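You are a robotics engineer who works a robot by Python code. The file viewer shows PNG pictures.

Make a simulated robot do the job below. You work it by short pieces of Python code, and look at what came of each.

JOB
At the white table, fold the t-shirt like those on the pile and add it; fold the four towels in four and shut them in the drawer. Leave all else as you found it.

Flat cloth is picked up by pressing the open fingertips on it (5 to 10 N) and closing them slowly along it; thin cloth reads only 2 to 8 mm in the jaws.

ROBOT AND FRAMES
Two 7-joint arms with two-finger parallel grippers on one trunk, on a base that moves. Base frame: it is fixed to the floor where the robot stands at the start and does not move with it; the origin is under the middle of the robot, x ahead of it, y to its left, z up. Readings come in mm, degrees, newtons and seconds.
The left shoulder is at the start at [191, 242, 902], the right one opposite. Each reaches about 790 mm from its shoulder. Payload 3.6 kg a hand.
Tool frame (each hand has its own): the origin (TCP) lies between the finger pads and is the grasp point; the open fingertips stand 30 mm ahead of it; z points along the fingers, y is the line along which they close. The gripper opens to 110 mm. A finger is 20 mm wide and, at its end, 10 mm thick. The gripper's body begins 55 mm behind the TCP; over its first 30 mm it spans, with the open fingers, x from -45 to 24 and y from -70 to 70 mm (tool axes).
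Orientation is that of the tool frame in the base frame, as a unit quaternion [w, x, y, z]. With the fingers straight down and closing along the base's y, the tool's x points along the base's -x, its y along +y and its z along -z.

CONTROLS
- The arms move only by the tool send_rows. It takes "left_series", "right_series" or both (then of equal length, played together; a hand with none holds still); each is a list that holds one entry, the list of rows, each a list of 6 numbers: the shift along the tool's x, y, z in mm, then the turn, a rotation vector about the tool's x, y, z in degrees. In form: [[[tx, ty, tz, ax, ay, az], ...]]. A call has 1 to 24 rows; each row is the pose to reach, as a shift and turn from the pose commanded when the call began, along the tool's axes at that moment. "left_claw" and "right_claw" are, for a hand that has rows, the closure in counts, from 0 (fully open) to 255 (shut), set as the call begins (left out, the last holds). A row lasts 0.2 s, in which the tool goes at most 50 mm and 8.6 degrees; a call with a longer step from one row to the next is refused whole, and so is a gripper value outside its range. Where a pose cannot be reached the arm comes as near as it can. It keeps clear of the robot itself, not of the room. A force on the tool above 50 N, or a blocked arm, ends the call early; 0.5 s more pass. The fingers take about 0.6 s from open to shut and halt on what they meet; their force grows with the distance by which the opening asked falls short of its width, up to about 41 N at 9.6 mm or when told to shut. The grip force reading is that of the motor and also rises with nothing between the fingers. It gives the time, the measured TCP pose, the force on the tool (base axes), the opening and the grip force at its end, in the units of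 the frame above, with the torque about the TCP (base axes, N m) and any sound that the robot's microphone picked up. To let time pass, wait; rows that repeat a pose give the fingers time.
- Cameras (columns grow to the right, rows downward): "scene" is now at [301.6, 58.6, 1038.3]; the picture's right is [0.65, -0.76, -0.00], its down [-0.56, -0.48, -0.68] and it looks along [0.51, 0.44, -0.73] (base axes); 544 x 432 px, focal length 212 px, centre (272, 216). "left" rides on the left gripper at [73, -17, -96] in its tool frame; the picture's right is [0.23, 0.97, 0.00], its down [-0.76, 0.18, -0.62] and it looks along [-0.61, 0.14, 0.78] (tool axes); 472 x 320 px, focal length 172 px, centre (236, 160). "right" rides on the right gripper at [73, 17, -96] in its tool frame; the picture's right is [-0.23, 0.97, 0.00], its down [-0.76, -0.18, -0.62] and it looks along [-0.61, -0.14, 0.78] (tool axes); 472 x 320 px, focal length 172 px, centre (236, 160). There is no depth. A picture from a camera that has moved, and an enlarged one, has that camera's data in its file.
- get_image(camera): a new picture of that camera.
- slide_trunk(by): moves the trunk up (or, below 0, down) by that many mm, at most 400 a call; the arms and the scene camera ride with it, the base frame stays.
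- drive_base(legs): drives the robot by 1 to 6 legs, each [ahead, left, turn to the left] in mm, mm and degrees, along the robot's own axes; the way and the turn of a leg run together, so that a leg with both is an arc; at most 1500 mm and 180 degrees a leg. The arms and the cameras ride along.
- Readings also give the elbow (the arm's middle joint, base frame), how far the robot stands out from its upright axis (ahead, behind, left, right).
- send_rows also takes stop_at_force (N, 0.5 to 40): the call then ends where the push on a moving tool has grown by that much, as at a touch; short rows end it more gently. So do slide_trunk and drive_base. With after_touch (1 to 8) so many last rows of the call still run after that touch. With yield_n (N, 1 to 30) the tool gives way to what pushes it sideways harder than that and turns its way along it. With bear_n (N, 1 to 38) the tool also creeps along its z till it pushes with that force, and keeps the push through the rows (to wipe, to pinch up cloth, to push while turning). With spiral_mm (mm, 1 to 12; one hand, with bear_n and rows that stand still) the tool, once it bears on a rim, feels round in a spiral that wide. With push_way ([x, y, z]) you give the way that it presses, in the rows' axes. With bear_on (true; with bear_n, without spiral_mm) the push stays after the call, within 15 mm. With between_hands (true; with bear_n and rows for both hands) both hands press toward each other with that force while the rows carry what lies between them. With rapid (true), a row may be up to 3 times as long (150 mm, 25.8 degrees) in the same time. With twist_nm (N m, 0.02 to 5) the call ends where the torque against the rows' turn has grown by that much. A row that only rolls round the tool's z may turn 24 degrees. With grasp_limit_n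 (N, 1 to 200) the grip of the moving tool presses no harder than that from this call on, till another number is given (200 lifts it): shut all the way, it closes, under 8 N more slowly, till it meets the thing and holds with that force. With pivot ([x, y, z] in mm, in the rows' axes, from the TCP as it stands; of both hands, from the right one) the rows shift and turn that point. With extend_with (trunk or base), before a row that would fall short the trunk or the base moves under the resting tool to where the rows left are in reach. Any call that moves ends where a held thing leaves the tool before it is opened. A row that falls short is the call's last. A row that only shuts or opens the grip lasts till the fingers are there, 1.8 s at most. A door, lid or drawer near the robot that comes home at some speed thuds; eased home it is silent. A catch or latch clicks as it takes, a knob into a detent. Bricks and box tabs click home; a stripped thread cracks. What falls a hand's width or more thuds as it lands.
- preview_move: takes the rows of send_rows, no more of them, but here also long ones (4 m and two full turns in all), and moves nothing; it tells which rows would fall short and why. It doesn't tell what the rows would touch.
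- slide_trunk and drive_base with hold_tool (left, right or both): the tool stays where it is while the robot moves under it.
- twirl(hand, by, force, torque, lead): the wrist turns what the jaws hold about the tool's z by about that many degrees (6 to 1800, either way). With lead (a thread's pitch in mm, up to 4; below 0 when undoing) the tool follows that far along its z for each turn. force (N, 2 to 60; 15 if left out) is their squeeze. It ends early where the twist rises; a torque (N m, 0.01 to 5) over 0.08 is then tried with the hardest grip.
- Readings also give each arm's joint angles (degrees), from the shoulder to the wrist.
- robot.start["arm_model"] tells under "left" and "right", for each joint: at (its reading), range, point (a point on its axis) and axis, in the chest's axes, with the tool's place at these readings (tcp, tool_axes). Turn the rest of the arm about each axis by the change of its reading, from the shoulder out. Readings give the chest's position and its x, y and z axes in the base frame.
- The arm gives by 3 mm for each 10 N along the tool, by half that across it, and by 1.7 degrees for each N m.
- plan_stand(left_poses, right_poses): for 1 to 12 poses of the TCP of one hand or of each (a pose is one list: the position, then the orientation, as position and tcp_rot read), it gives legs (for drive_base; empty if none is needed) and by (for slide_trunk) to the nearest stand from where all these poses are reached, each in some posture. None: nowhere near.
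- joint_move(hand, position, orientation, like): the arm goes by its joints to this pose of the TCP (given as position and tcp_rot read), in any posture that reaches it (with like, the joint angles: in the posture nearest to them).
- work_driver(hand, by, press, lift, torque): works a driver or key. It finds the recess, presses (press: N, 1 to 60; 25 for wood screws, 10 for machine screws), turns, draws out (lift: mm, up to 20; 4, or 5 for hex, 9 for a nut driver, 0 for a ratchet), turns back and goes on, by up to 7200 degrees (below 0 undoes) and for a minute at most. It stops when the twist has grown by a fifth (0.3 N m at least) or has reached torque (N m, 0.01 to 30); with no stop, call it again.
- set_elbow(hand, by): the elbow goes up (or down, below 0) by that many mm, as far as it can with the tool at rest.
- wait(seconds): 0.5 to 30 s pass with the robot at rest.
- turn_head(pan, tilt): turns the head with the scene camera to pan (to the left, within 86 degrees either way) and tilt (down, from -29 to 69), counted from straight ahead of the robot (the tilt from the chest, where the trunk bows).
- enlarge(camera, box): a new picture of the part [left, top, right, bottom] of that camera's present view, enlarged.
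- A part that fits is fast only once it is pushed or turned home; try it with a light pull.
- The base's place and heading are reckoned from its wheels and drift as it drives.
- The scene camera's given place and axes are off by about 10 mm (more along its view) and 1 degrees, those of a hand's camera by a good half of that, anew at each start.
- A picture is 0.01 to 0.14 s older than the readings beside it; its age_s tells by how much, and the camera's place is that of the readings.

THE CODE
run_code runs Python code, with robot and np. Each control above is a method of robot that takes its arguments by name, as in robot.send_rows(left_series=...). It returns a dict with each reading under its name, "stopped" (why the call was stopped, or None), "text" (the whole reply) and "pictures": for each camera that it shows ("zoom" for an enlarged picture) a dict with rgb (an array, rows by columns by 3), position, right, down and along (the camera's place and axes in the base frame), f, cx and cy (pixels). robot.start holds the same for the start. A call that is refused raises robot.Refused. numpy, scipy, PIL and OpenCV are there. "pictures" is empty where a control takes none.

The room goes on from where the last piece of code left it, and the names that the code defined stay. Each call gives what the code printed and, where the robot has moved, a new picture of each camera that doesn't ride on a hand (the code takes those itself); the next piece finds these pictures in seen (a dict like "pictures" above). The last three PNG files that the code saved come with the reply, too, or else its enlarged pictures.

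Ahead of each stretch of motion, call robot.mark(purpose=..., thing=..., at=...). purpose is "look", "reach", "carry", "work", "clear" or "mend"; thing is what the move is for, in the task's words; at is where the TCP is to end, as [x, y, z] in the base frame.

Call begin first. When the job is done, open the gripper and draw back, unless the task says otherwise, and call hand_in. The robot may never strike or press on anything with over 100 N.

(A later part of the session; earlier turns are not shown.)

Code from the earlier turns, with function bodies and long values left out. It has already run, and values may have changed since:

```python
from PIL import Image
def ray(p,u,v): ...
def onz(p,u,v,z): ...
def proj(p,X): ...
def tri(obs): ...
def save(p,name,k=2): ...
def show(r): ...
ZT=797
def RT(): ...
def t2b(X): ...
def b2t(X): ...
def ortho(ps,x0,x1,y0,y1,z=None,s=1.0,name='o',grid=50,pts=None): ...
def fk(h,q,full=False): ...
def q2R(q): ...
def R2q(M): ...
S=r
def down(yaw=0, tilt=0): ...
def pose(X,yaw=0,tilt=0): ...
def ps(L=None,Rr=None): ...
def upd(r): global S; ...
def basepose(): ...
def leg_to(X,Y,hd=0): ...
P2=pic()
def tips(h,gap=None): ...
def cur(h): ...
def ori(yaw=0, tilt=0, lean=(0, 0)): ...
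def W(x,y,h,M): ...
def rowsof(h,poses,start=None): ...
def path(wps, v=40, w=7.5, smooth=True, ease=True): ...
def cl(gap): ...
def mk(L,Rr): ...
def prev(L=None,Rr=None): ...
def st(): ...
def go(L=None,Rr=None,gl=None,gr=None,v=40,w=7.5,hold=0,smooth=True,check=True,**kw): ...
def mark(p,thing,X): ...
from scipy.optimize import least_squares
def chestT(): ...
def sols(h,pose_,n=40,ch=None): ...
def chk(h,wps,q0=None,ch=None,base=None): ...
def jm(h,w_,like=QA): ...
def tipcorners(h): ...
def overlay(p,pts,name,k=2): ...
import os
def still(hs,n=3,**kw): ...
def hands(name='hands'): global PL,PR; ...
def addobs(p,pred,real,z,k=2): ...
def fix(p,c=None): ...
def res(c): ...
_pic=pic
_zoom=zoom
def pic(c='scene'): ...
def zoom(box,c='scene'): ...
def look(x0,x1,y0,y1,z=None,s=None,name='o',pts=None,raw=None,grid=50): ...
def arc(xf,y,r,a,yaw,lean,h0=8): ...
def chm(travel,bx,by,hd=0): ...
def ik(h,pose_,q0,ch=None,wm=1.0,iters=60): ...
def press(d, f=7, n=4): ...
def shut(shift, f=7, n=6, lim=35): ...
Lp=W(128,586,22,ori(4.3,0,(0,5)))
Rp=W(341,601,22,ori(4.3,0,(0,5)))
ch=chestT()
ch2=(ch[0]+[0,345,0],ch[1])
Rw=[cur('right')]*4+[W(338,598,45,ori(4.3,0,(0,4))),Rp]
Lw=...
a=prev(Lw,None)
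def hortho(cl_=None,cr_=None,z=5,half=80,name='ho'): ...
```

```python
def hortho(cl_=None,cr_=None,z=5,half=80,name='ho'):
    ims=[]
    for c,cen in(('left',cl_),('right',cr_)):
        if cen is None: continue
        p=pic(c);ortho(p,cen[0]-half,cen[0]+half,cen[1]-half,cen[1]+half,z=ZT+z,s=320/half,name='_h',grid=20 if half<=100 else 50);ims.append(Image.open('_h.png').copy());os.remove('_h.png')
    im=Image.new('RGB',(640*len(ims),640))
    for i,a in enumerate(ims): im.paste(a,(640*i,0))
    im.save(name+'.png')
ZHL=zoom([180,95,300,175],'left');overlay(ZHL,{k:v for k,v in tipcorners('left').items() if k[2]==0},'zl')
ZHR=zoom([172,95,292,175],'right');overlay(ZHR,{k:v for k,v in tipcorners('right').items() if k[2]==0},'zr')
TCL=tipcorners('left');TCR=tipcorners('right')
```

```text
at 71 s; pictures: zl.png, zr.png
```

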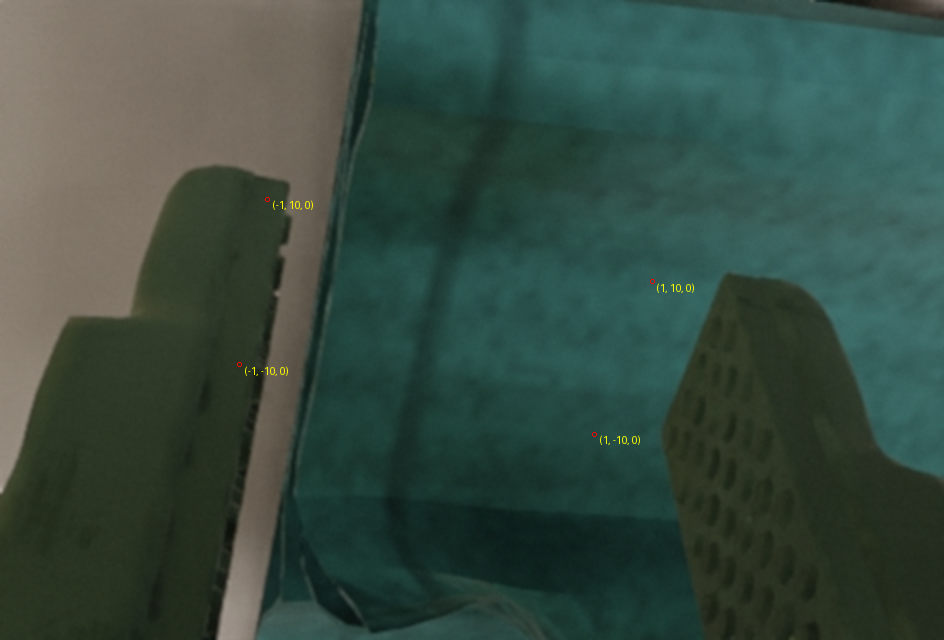

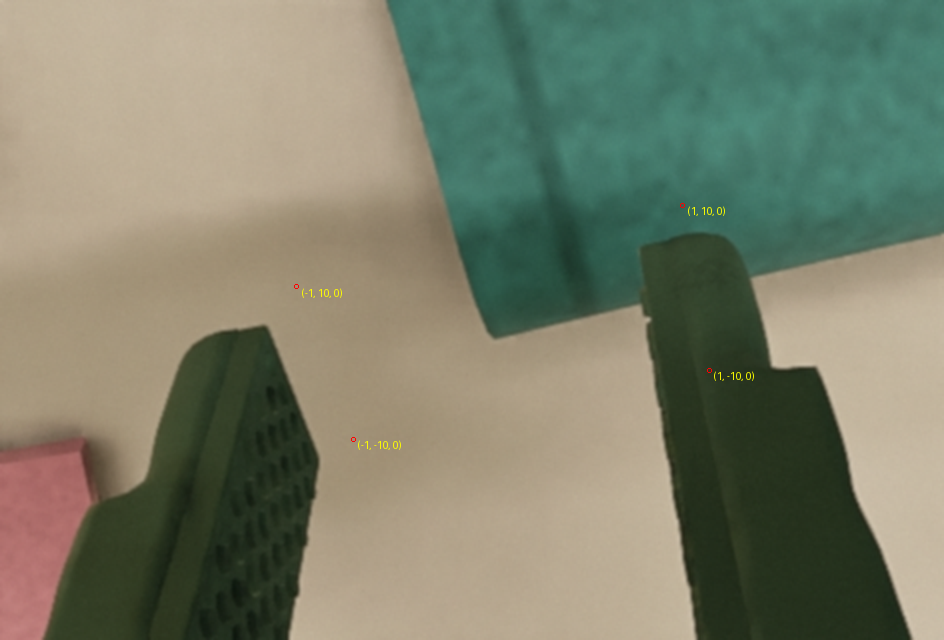

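```python
HC={}
def fitcam(p,h,obs):
    M=q2R(S[h+'_tcp_rot']);t=np.array(S[h+'_position']);g=S[h+'_finger_gap']
    def f(c):
        q=fix(p,c);o=[]
        for (s,x),uv in obs.items():
            X=t+M@np.array([x*0.96,s*(g/2+0.9),30]);o+=list((proj(q,X)-np.array(uv)/2)/p['f']*145/0.4)
        return np.array(o+list(c[:3]/0.4)+list(c[3:]/np.array([4,4,10])))
    r_=least_squares(f,np.zeros(6));print(h,r_.x,r_.fun);return r_.x
HC['left']=fitcam(ZHL,'left',{(-1,10):(289,182),(1,10):(725,273),(1,-10):(662,437)})
HC['right']=fitcam(ZHR,'right',{(-1,10):(267,325),(-1,-10):(320,462),(1,10):(640,245)})
def pic(c='scene'):
    p=_pic(c);return fix(p) if c=='scene' else fix(p,HC[c])
def zoom(box,c='scene'):
    p=_zoom(box,c);return fix(p) if c=='scene' else fix(p,HC[c])
hortho((140,590),(330,600),z=6)
```

```text
left [ 0.1 -0.1  0.1 -4.2 -0.9 12. ] [ 0.  -0.2  0.2  0.6 -0.4 -0.5  0.1 -0.4  0.2 -1.  -0.2  1.2]
right [ 0.1  0.1  0.1  3.9 -1.9 -9.3] [-0.2  0.  -0.1 -0.4  0.4  0.3  0.2  0.2  0.3  1.  -0.5 -0.9]
at 71 s; pictures: ho.png
```

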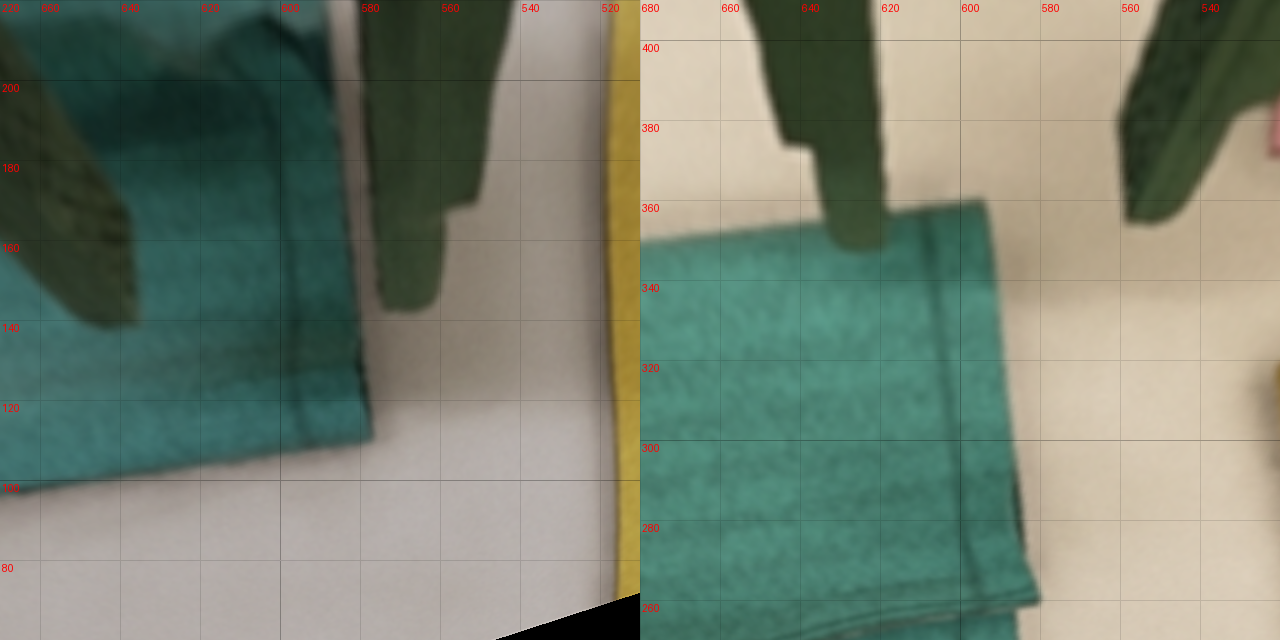

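```python
mark('work','t-shirt',[131,595,3])
go(W(131,595,14,ori(4.3,0,(0,5))),W(338,607,14,ori(4.3,0,(0,5))),v=25)
press({'left':W(131,595,8,ori(4.3,0,(0,5))),'right':W(338,607,8,ori(4.3,0,(0,5)))},f=8);st();hands('h0')
shut({'left':(-1.3,18),'right':(-1.3,18)},f=8);st();hands()
```

```text
left tip [130.  595.5   1.8] z [  -0.    9. -100.] y [-8. 99.  9.] F [-0.3 -0.7  6.2] gap 40.5 gf 0.2 q [ 101.  -16. -101.   86.  121. -102.  138.] elb [ 161.  858. 1071.]
right tip [338.2 607.4   2.2] z [  -0.    8. -100.] y [-8. 99.  8.] F [-1.1 -0.6  8.4] gap 40.5 gf 0.1 q [  88.   28.  -79.   84.  112. -106.   84.] elb [ 152.  369. 1018.]
base [-234.4  730.3    0.1] t 73.5 stopped None
left tip [128.7 613.3   2.8] z [   0.    9. -100.] y [-8. 99.  9.] F [ 0.4 -1.6  8.2] gap 3.9 gf 40.5 q [ 102.  -13. -101.   91.  120. -101.  140.] elb [ 168.  876. 1074.]
right tip [336.9 626.1   2.6] z [  -0.    9. -100.] y [-8. 99.  9.] F [-0.9 -1.3  7.7] gap 4.1 gf 41.0 q [  88.   26.  -80.   84.  112. -106.   86.] elb [ 157.  380. 1018.]
base [-234.4  730.3    0.1] t 74.9 stopped None
at 75 s; pictures: scene, h0.png, hands.png
```

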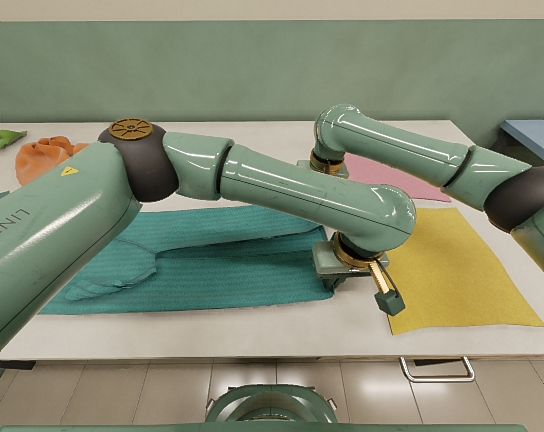

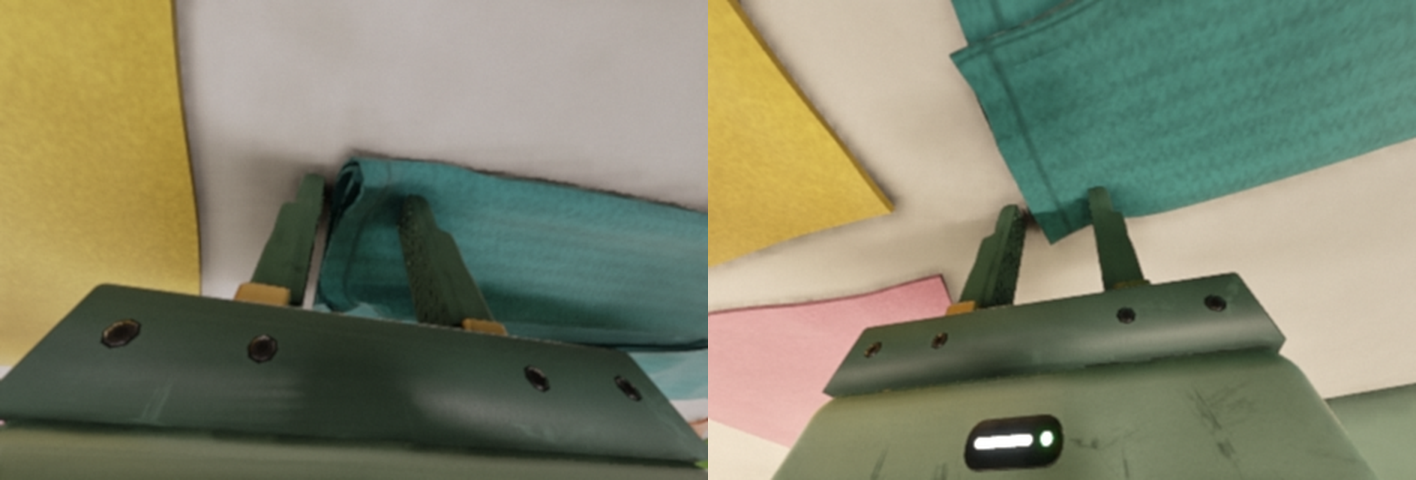

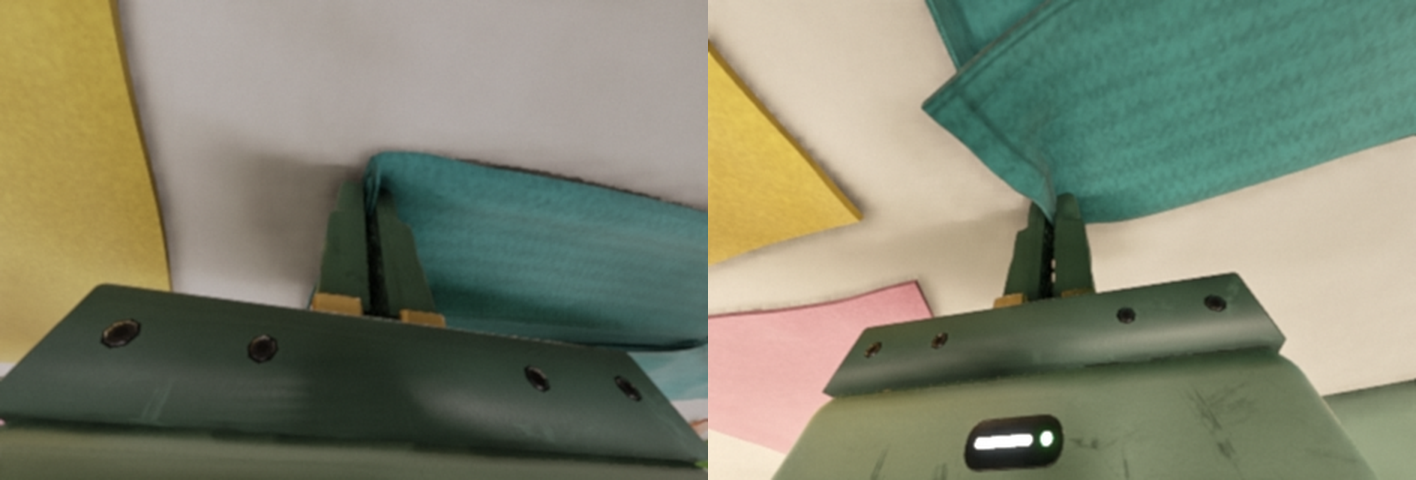

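```python
Lw=[W(126,645,42,ori(4.3,0,(0,2))),W(120,710,110,ori(4.3,0,(0,-4))),W(113,785,170,ori(4,0,(0,-10)))]
Rw=[W(334,658,42,ori(4.3,0,(0,2))),W(328,723,110,ori(4.3,0,(0,-4))),W(321,798,170,ori(4,0,(0,-10)))]
a=prev(Lw,Rw)
if 'every row' in a['text']:
    mark('work','t-shirt',[113,785,170]);go(Lw,Rw,v=30);st()
    Z=look(0,500,500,1350,raw='raw');hands()
```

```text
every row is in reach
left tip [113.6 784.9 168.2] z [  1. -17. -99.] y [ -7.  98. -17.] F [-0.1 -0.4 -0.3] gap 3.9 gf 40.8 q [ 117.   31.  -82.  132.  136. -101.  137.] elb [ 144. 1109. 1159.]
right tip [321.9 797.2 167.1] z [ -0. -17. -98.] y [ -7.  98. -17.] F [-0.2  0.  -0.1] gap 4.1 gf 41.0 q [ 115.  -15.  -90.   46.  143. -131.  104.] elb [ 159.  598. 1150.]
base [-234.4  730.3    0.1] t 77.6 stopped None
at 78 s; pictures: scene, o.png, raw.png, hands.png
```

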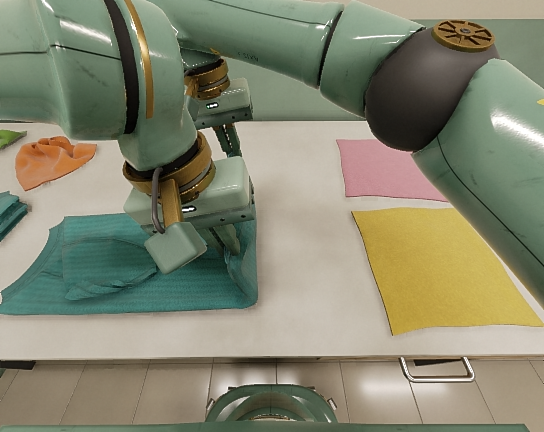

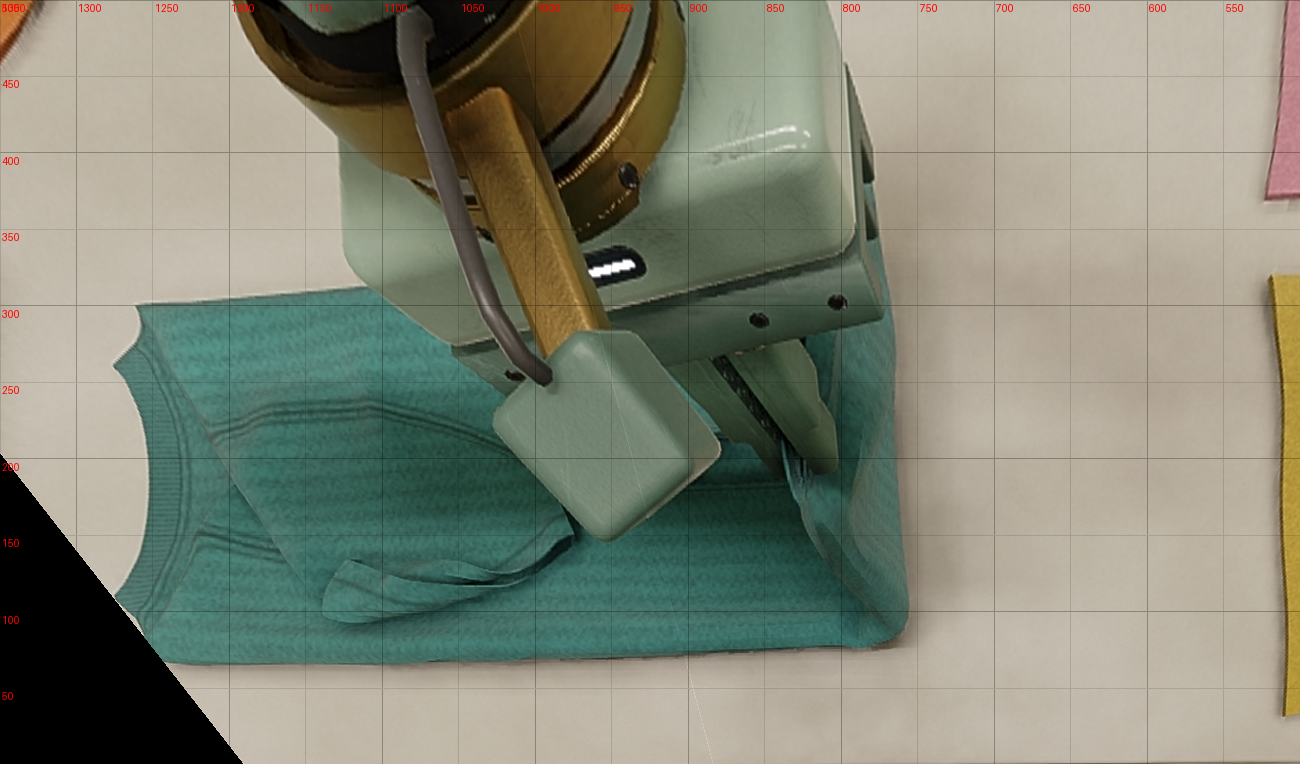

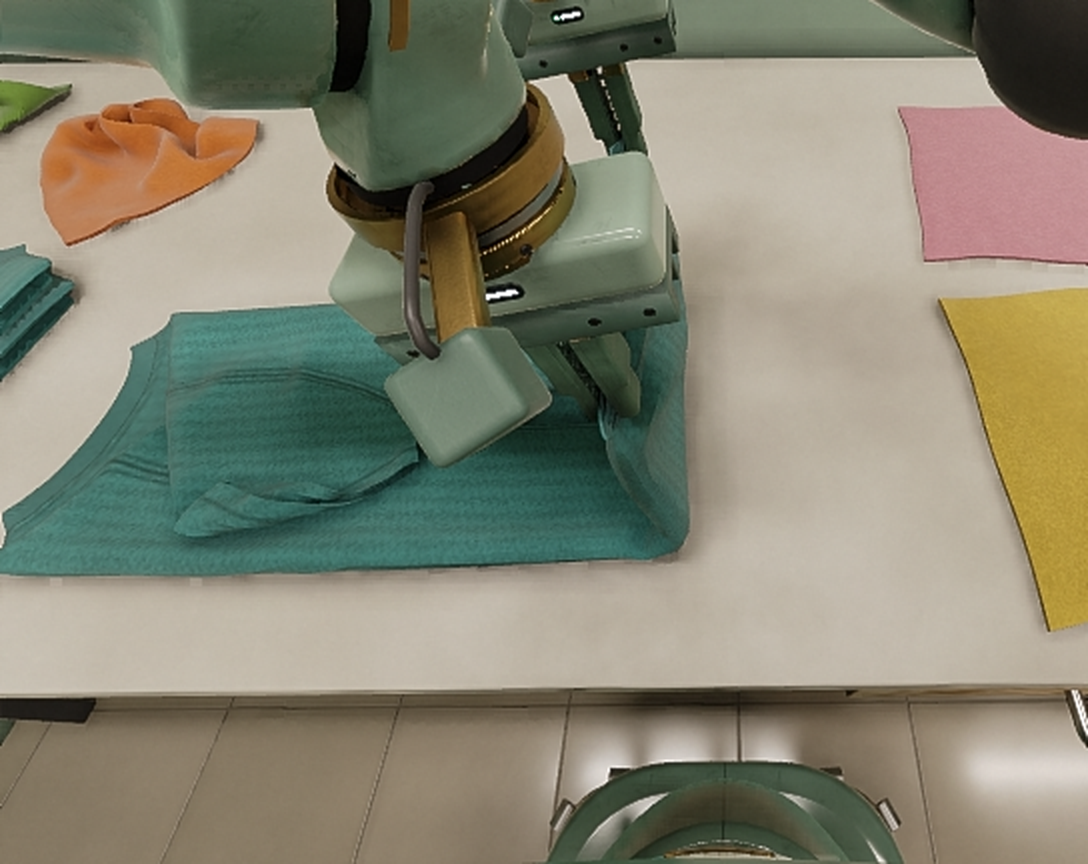

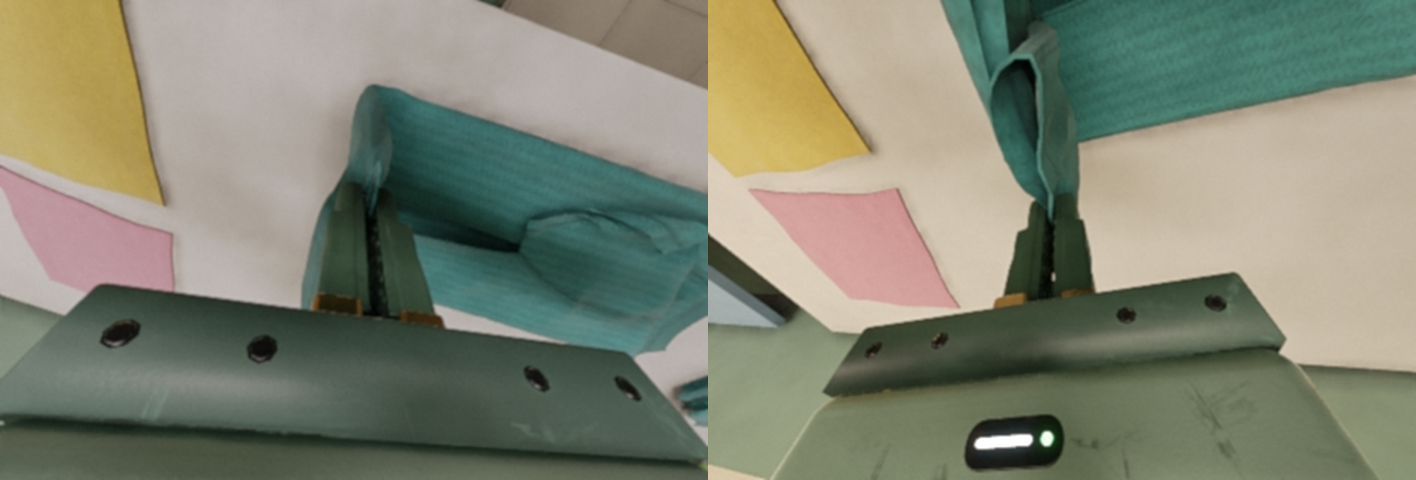

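```python
mark('work','t-shirt',[95,1085,168])
r=upd(robot.drive_base(legs=[leg_to(-252,1030)]));st()
r=upd(robot.drive_base(legs=[leg_to(-240,1215)],hold_tool='both'));st()
Z=look(0,500,750,1450,raw='raw');hands()
```

```text
left tip [  95.3 1088.2  167.3] z [  0. -17. -99.] y [ -7.  98. -17.] F [ 0.1 -0.  -0.3] gap 3.9 gf 41.0 q [ 116.   31.  -82.  132.  136. -100.  137.] elb [ 128. 1412. 1158.]
right tip [ 303.8 1099.4  166.6] z [ -0. -17. -98.] y [ -7.  98. -17.] F [-0.1 -0.2 -0.2] gap 4.1 gf 40.5 q [ 115.  -15.  -90.   46.  143. -131.  104.] elb [ 141.  899. 1150.]
base [-249.1 1034.3   -0.1] t 81.0 stopped None
left tip [  94.1 1085.8  167.3] z [  0. -17. -99.] y [ -7.  98. -17.] F [ 0.1 -0.5 -0.4] gap 3.9 gf 40.8 q [118.  -4. -85. 104. 131. -97. 142.] elb [ 158. 1405. 1174.]
right tip [ 302.5 1096.9  166.5] z [ -1. -17. -98.] y [ -7.  98. -17.] F [-0.4 -0.1  0. ] gap 4.1 gf 41.5 q [ 116.   21.  -91.   86.  144. -129.  107.] elb [ 156.  887. 1156.]
base [-247.6 1215.3    0.2] t 85.5 stopped None
at 86 s; pictures: scene, o.png, raw.png, hands.png
```

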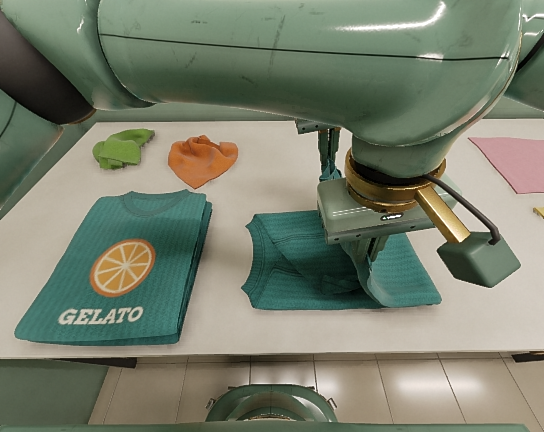

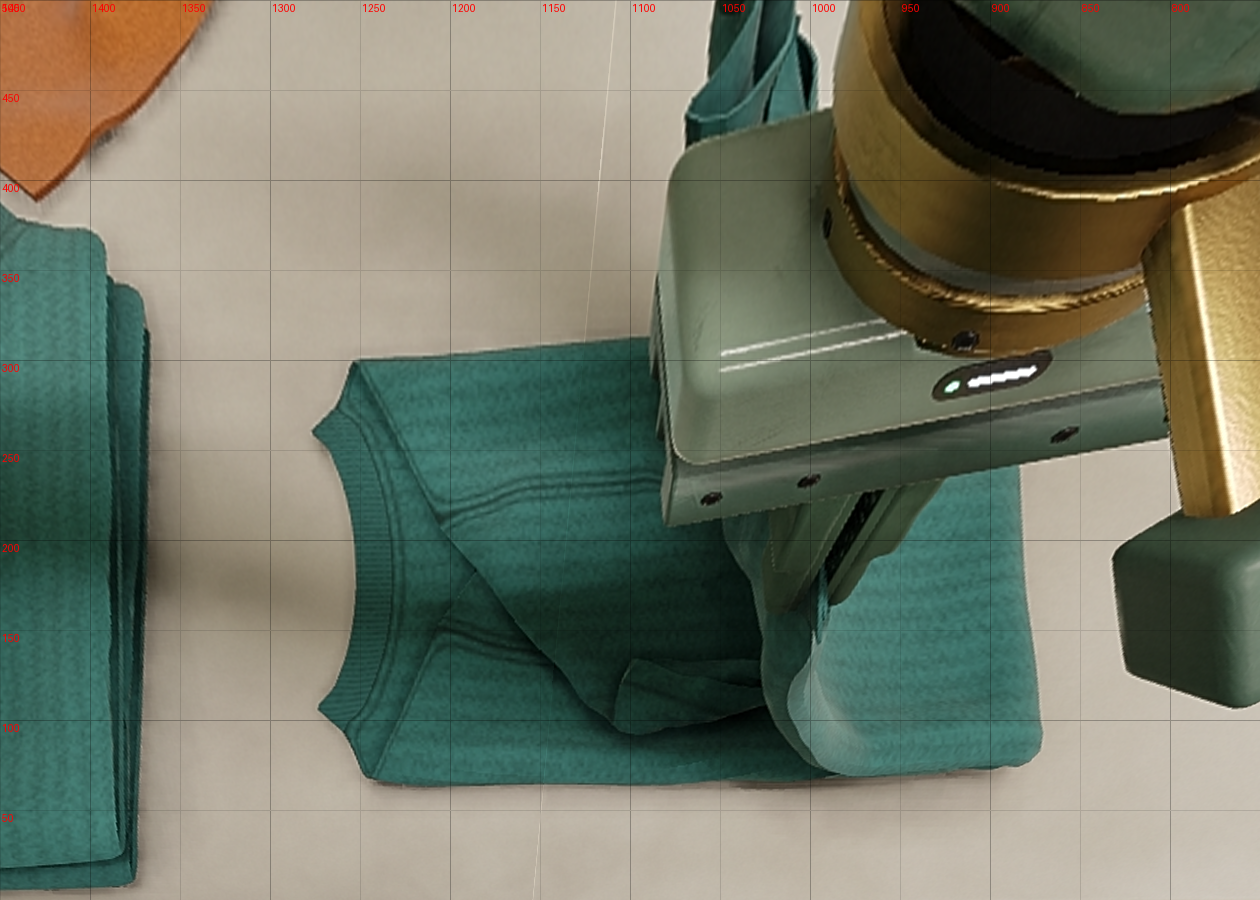

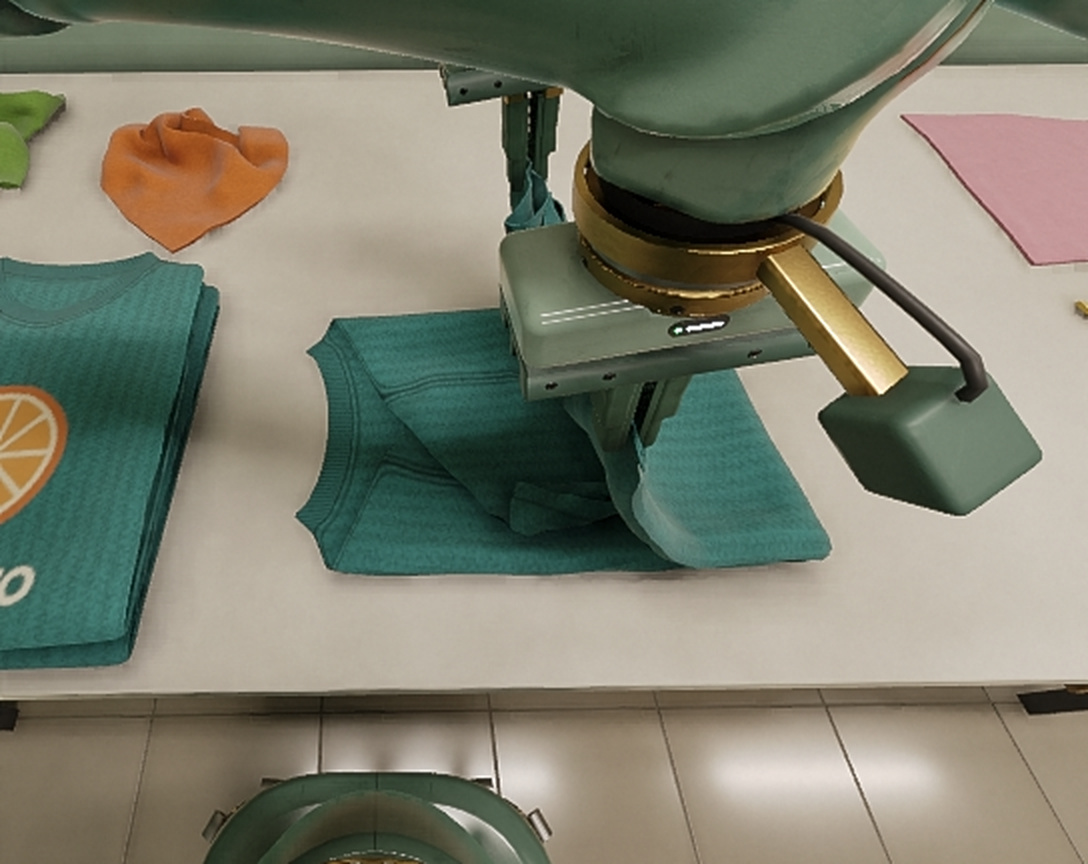

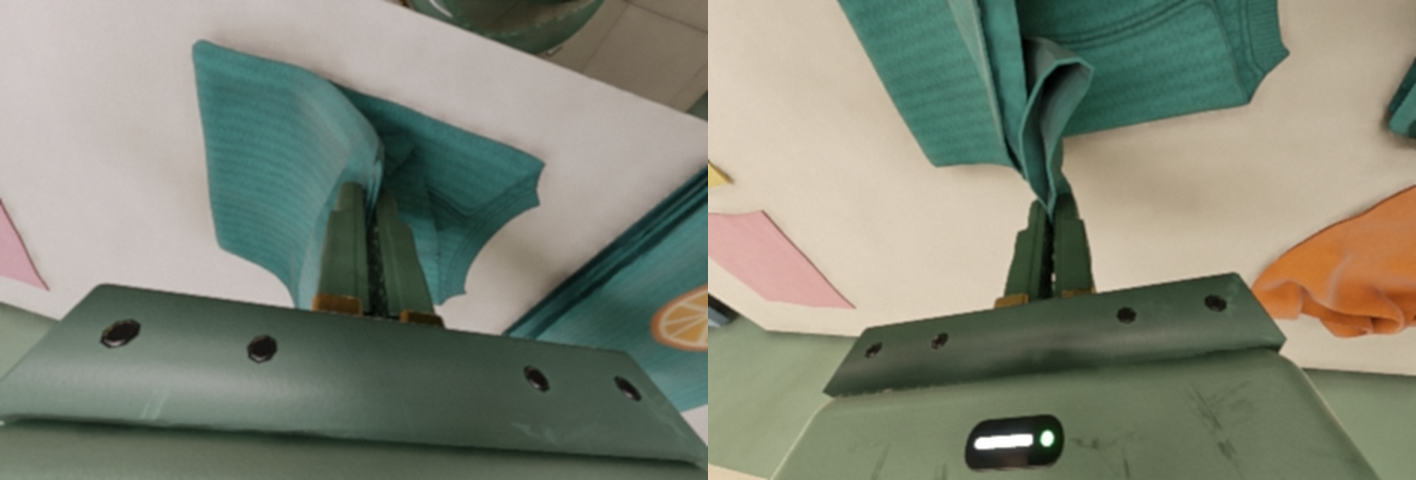

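```python
Lw=[W(89,1150,125,ori(4,0,(0,-22))),W(85,1192,68,ori(3,0,(0,-32))),W(84,1208,32,ori(3,0,(0,-38)))]
Rw=[W(297,1161,125,ori(4,0,(0,-22))),W(293,1202,68,ori(3,0,(0,-30))),W(292,1217,32,ori(3,4,(0,-34)))]
a=prev(Lw,Rw)
if 'every row' in a['text']:
    mark('work','t-shirt',[84,1208,32]);go(Lw,Rw,v=28);st()
    Z=look(0,500,750,1450,raw='raw',z=ZT+15);hands()
```

```text
every row is in reach
left tip [  84.4 1207.5   32.5] z [  0. -62. -79.] y [ -6.  79. -61.] F [-0.2 -0.4  0.1] gap 3.9 gf 41.0 q [ 76.  40. -84. 139.  82. -70. 120.] elb [  89. 1631.  977.]
right tip [ 292.4 1217.7   31.5] z [  7. -56. -83.] y [ -5.  83. -56.] F [-0.2 -0.4  0.4] gap 3.9 gf 40.7 q [ 103.  -17. -109.   53.  134. -133.  114.] elb [ 150. 1089. 1081.]
base [-247.6 1215.3    0.2] t 89.3 stopped None
at 92 s; pictures: scene, o.png, raw.png, hands.png
```

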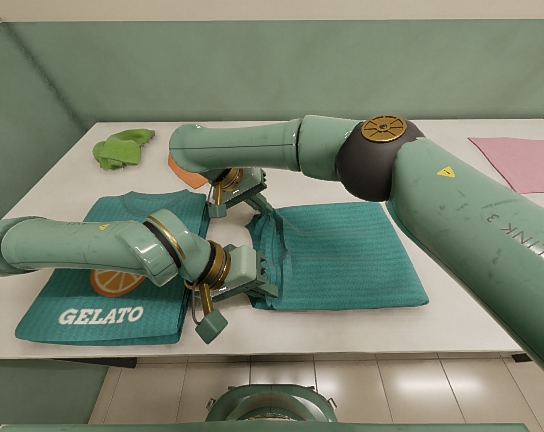

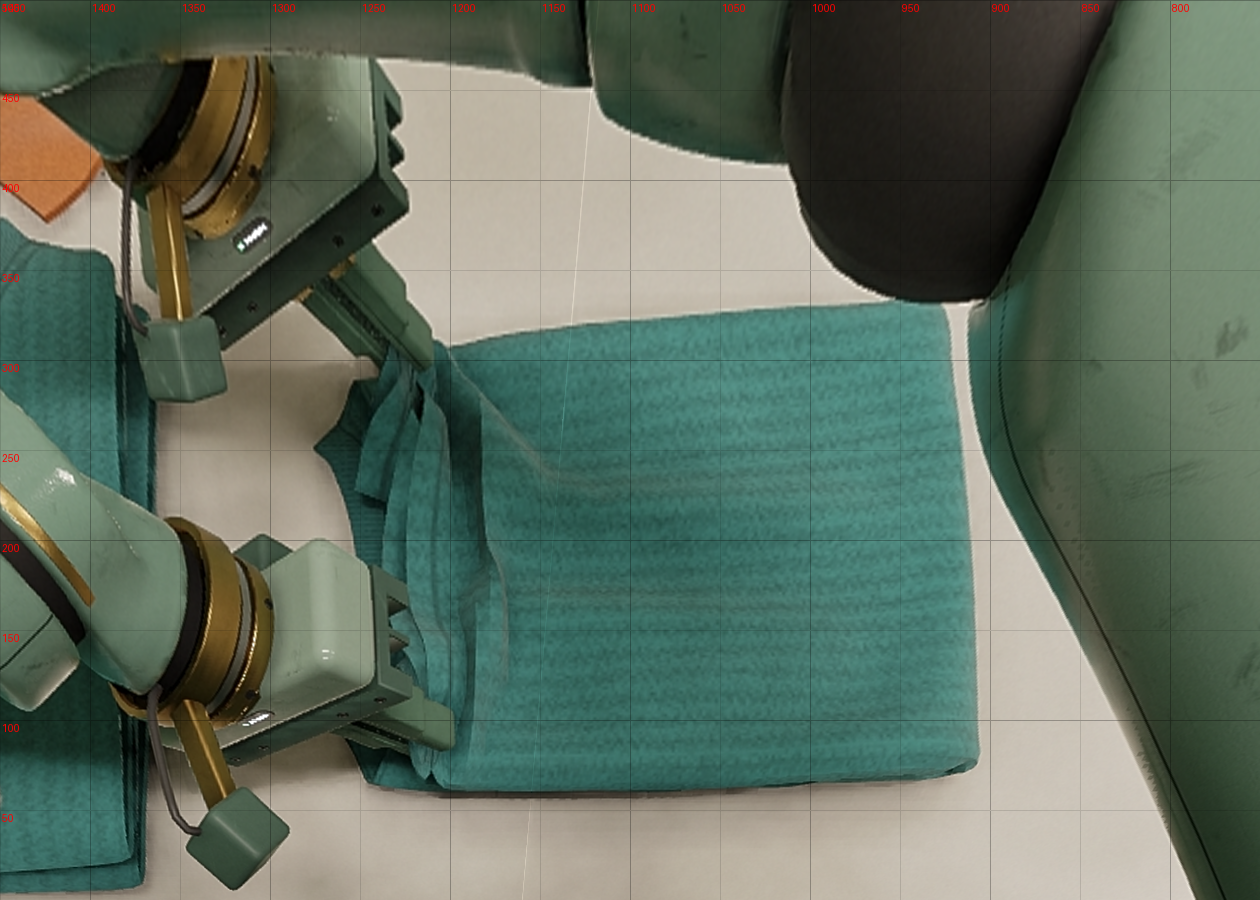

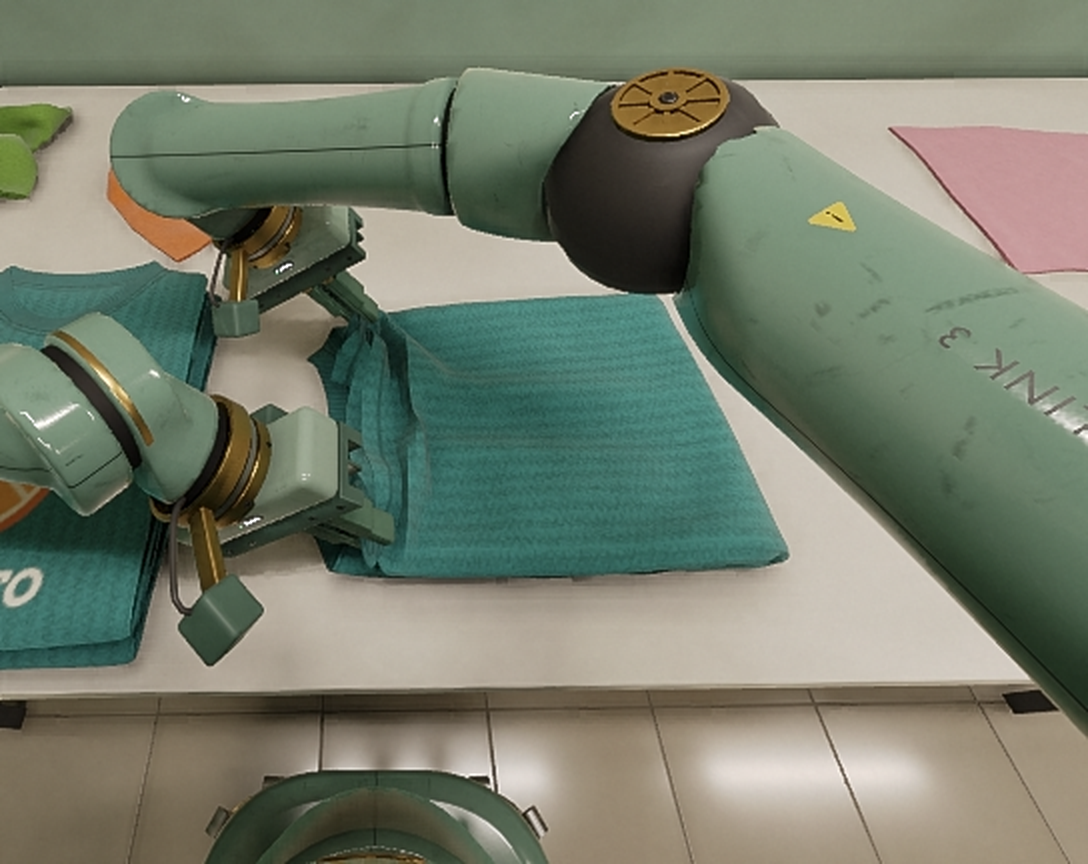

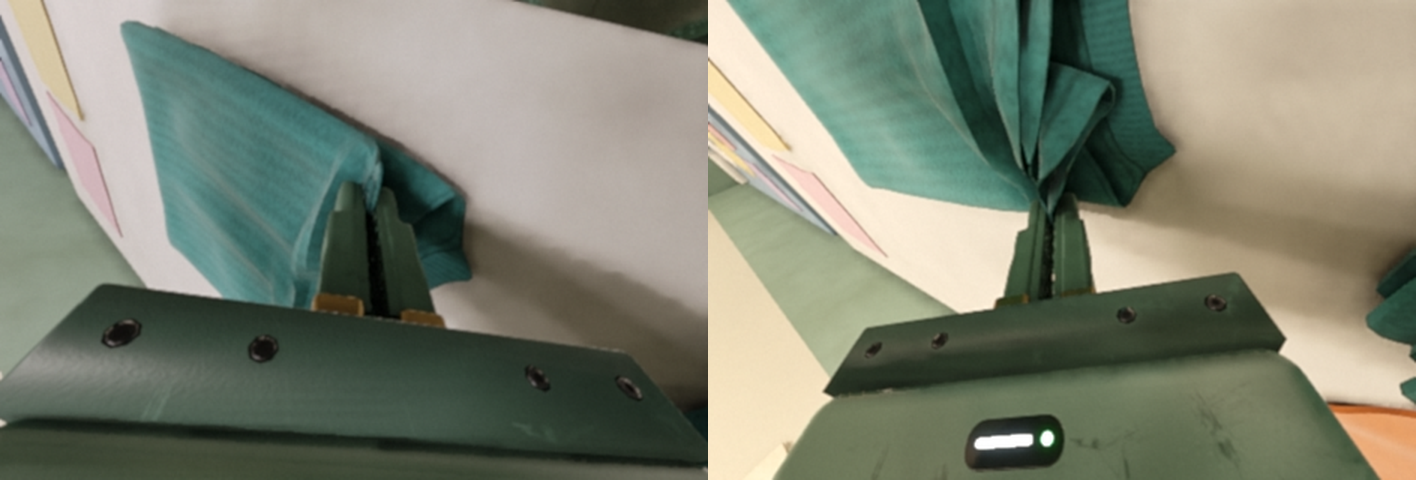

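```python
Lw=[W(84,1210,35,ori(3,0,(0,-38))),W(86,1240,62,ori(3,0,(0,-32))),W(100,1235,110,ori(3,0,(0,-15)))]
Rw=[W(292,1219,35,ori(3,4,(0,-34))),W(292,1246,62,ori(3,4,(0,-27))),W(292,1235,110,ori(3,4,(0,-12)))]
a=prev(Lw,Rw)
if 'every row' in a['text']:
    mark('clear','t-shirt',[100,1235,110]);go(Lw,Rw,v=14,gl=26,gr=26);st()
    Z=look(0,500,750,1450,raw='raw',z=ZT+15);hands()
P2f=fix(P2)
for u,v in[(170,615),(130,695),(88,778)]: print(b2t(onz(P2f,u/2,v/2,0)))
```

```text
every row is in reach
left tip [  99.8 1235.   110.1] z [ -0. -26. -97.] y [ -5.  96. -26.] F [-0.2 -0.5  0.1] gap 26.0 gf 0.0 q [107.  28. -87. 134. 118. -91. 135.] elb [ 146. 1578. 1113.]
right tip [ 291.9 1234.3  110. ] z [  7. -20. -98.] y [ -5.  98. -20.] F [-0.4  0.   0.2] gap 26.0 gf 0.0 q [ 110.   -1.  -94.   73.  132. -121.  112.] elb [ 170. 1009. 1128.]
base [-247.6 1215.3    0.2] t 96.1 stopped None
[  85.4 1973.4    0. ]
[-120.5 1972.4    0. ]
[-295.2 1972.8    0. ]
at 96 s; pictures: scene, o.png, raw.png, hands.png
```

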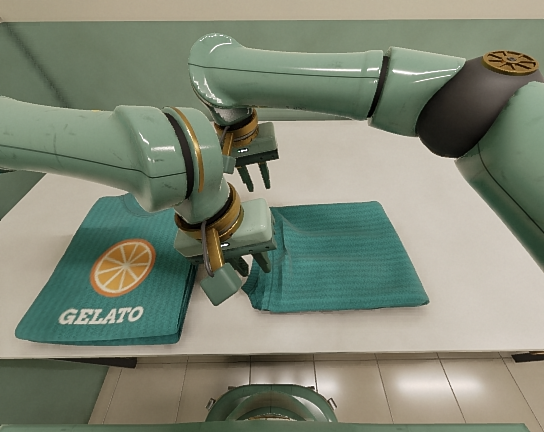

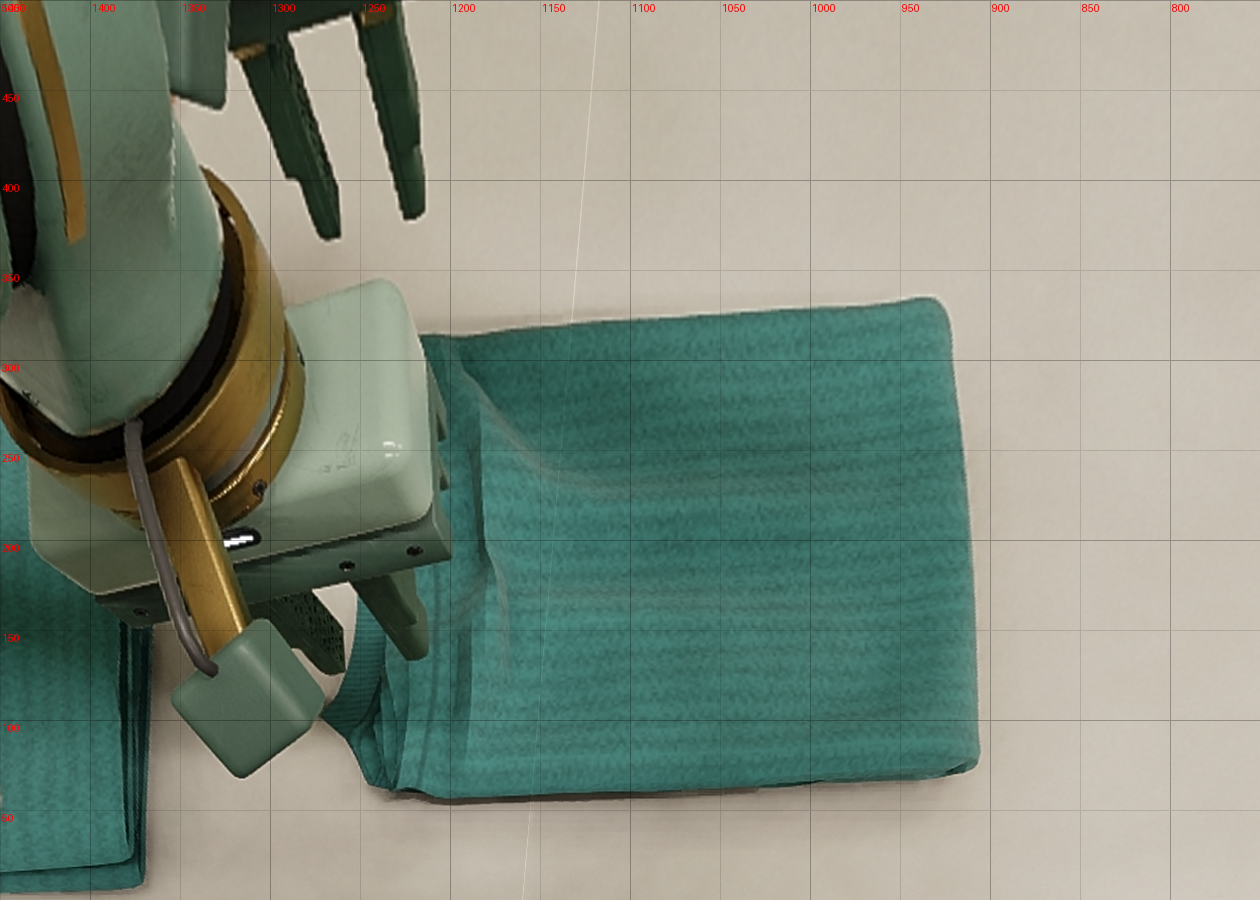

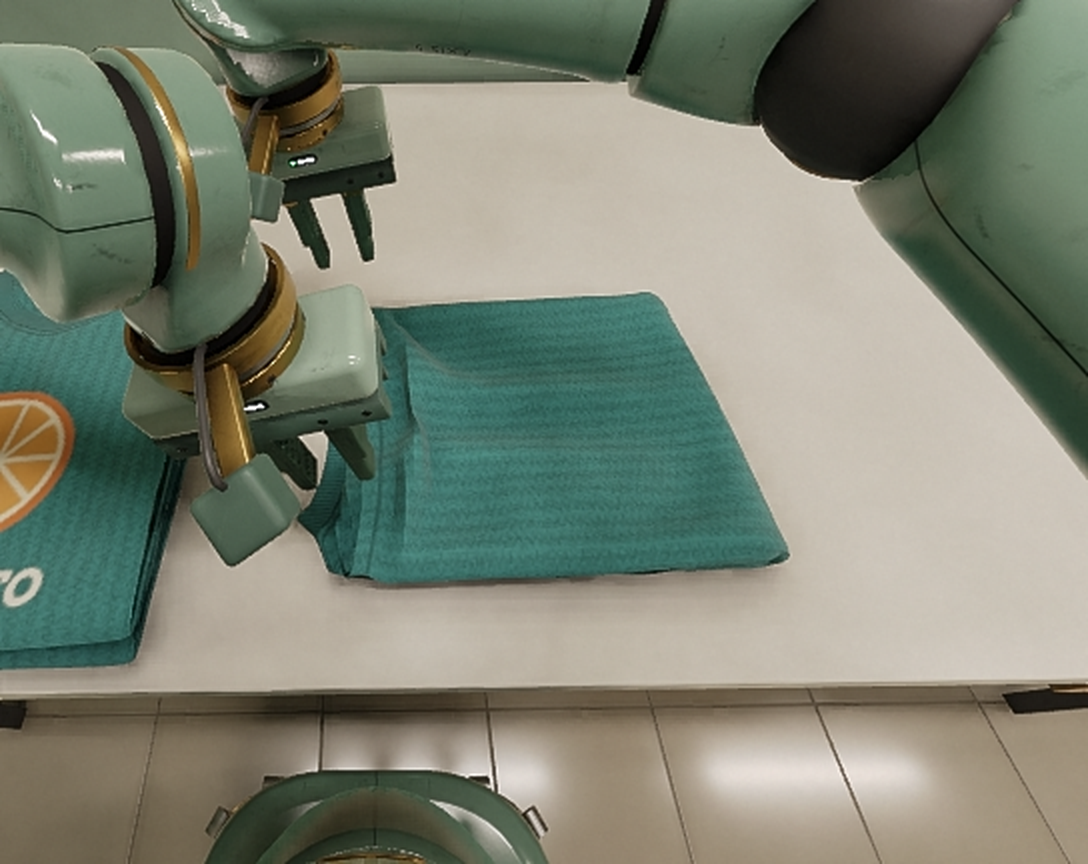

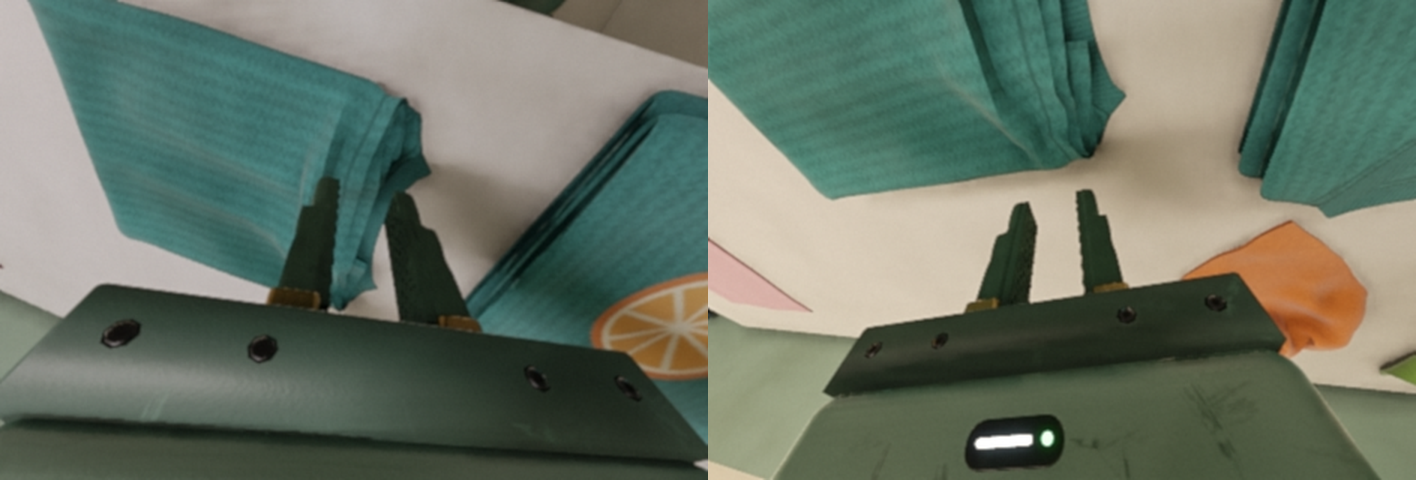

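```python
Zp2=zoom([0,175,230,358]);save(Zp2,'zp')
PLp=pic('left');PRp=pic('right')
im=Image.new('RGB',(1888,640));im.paste(Image.fromarray(PLp['rgb']).resize((944,640),Image.LANCZOS),(0,0));im.paste(Image.fromarray(PRp['rgb']).resize((944,640),Image.LANCZOS),(944,0));im.save('hh.png')
Z=look(-20,450,1300,1750,z=ZT+45)
```

```text
at 96 s; pictures: zp.png, hh.png, o.png
```

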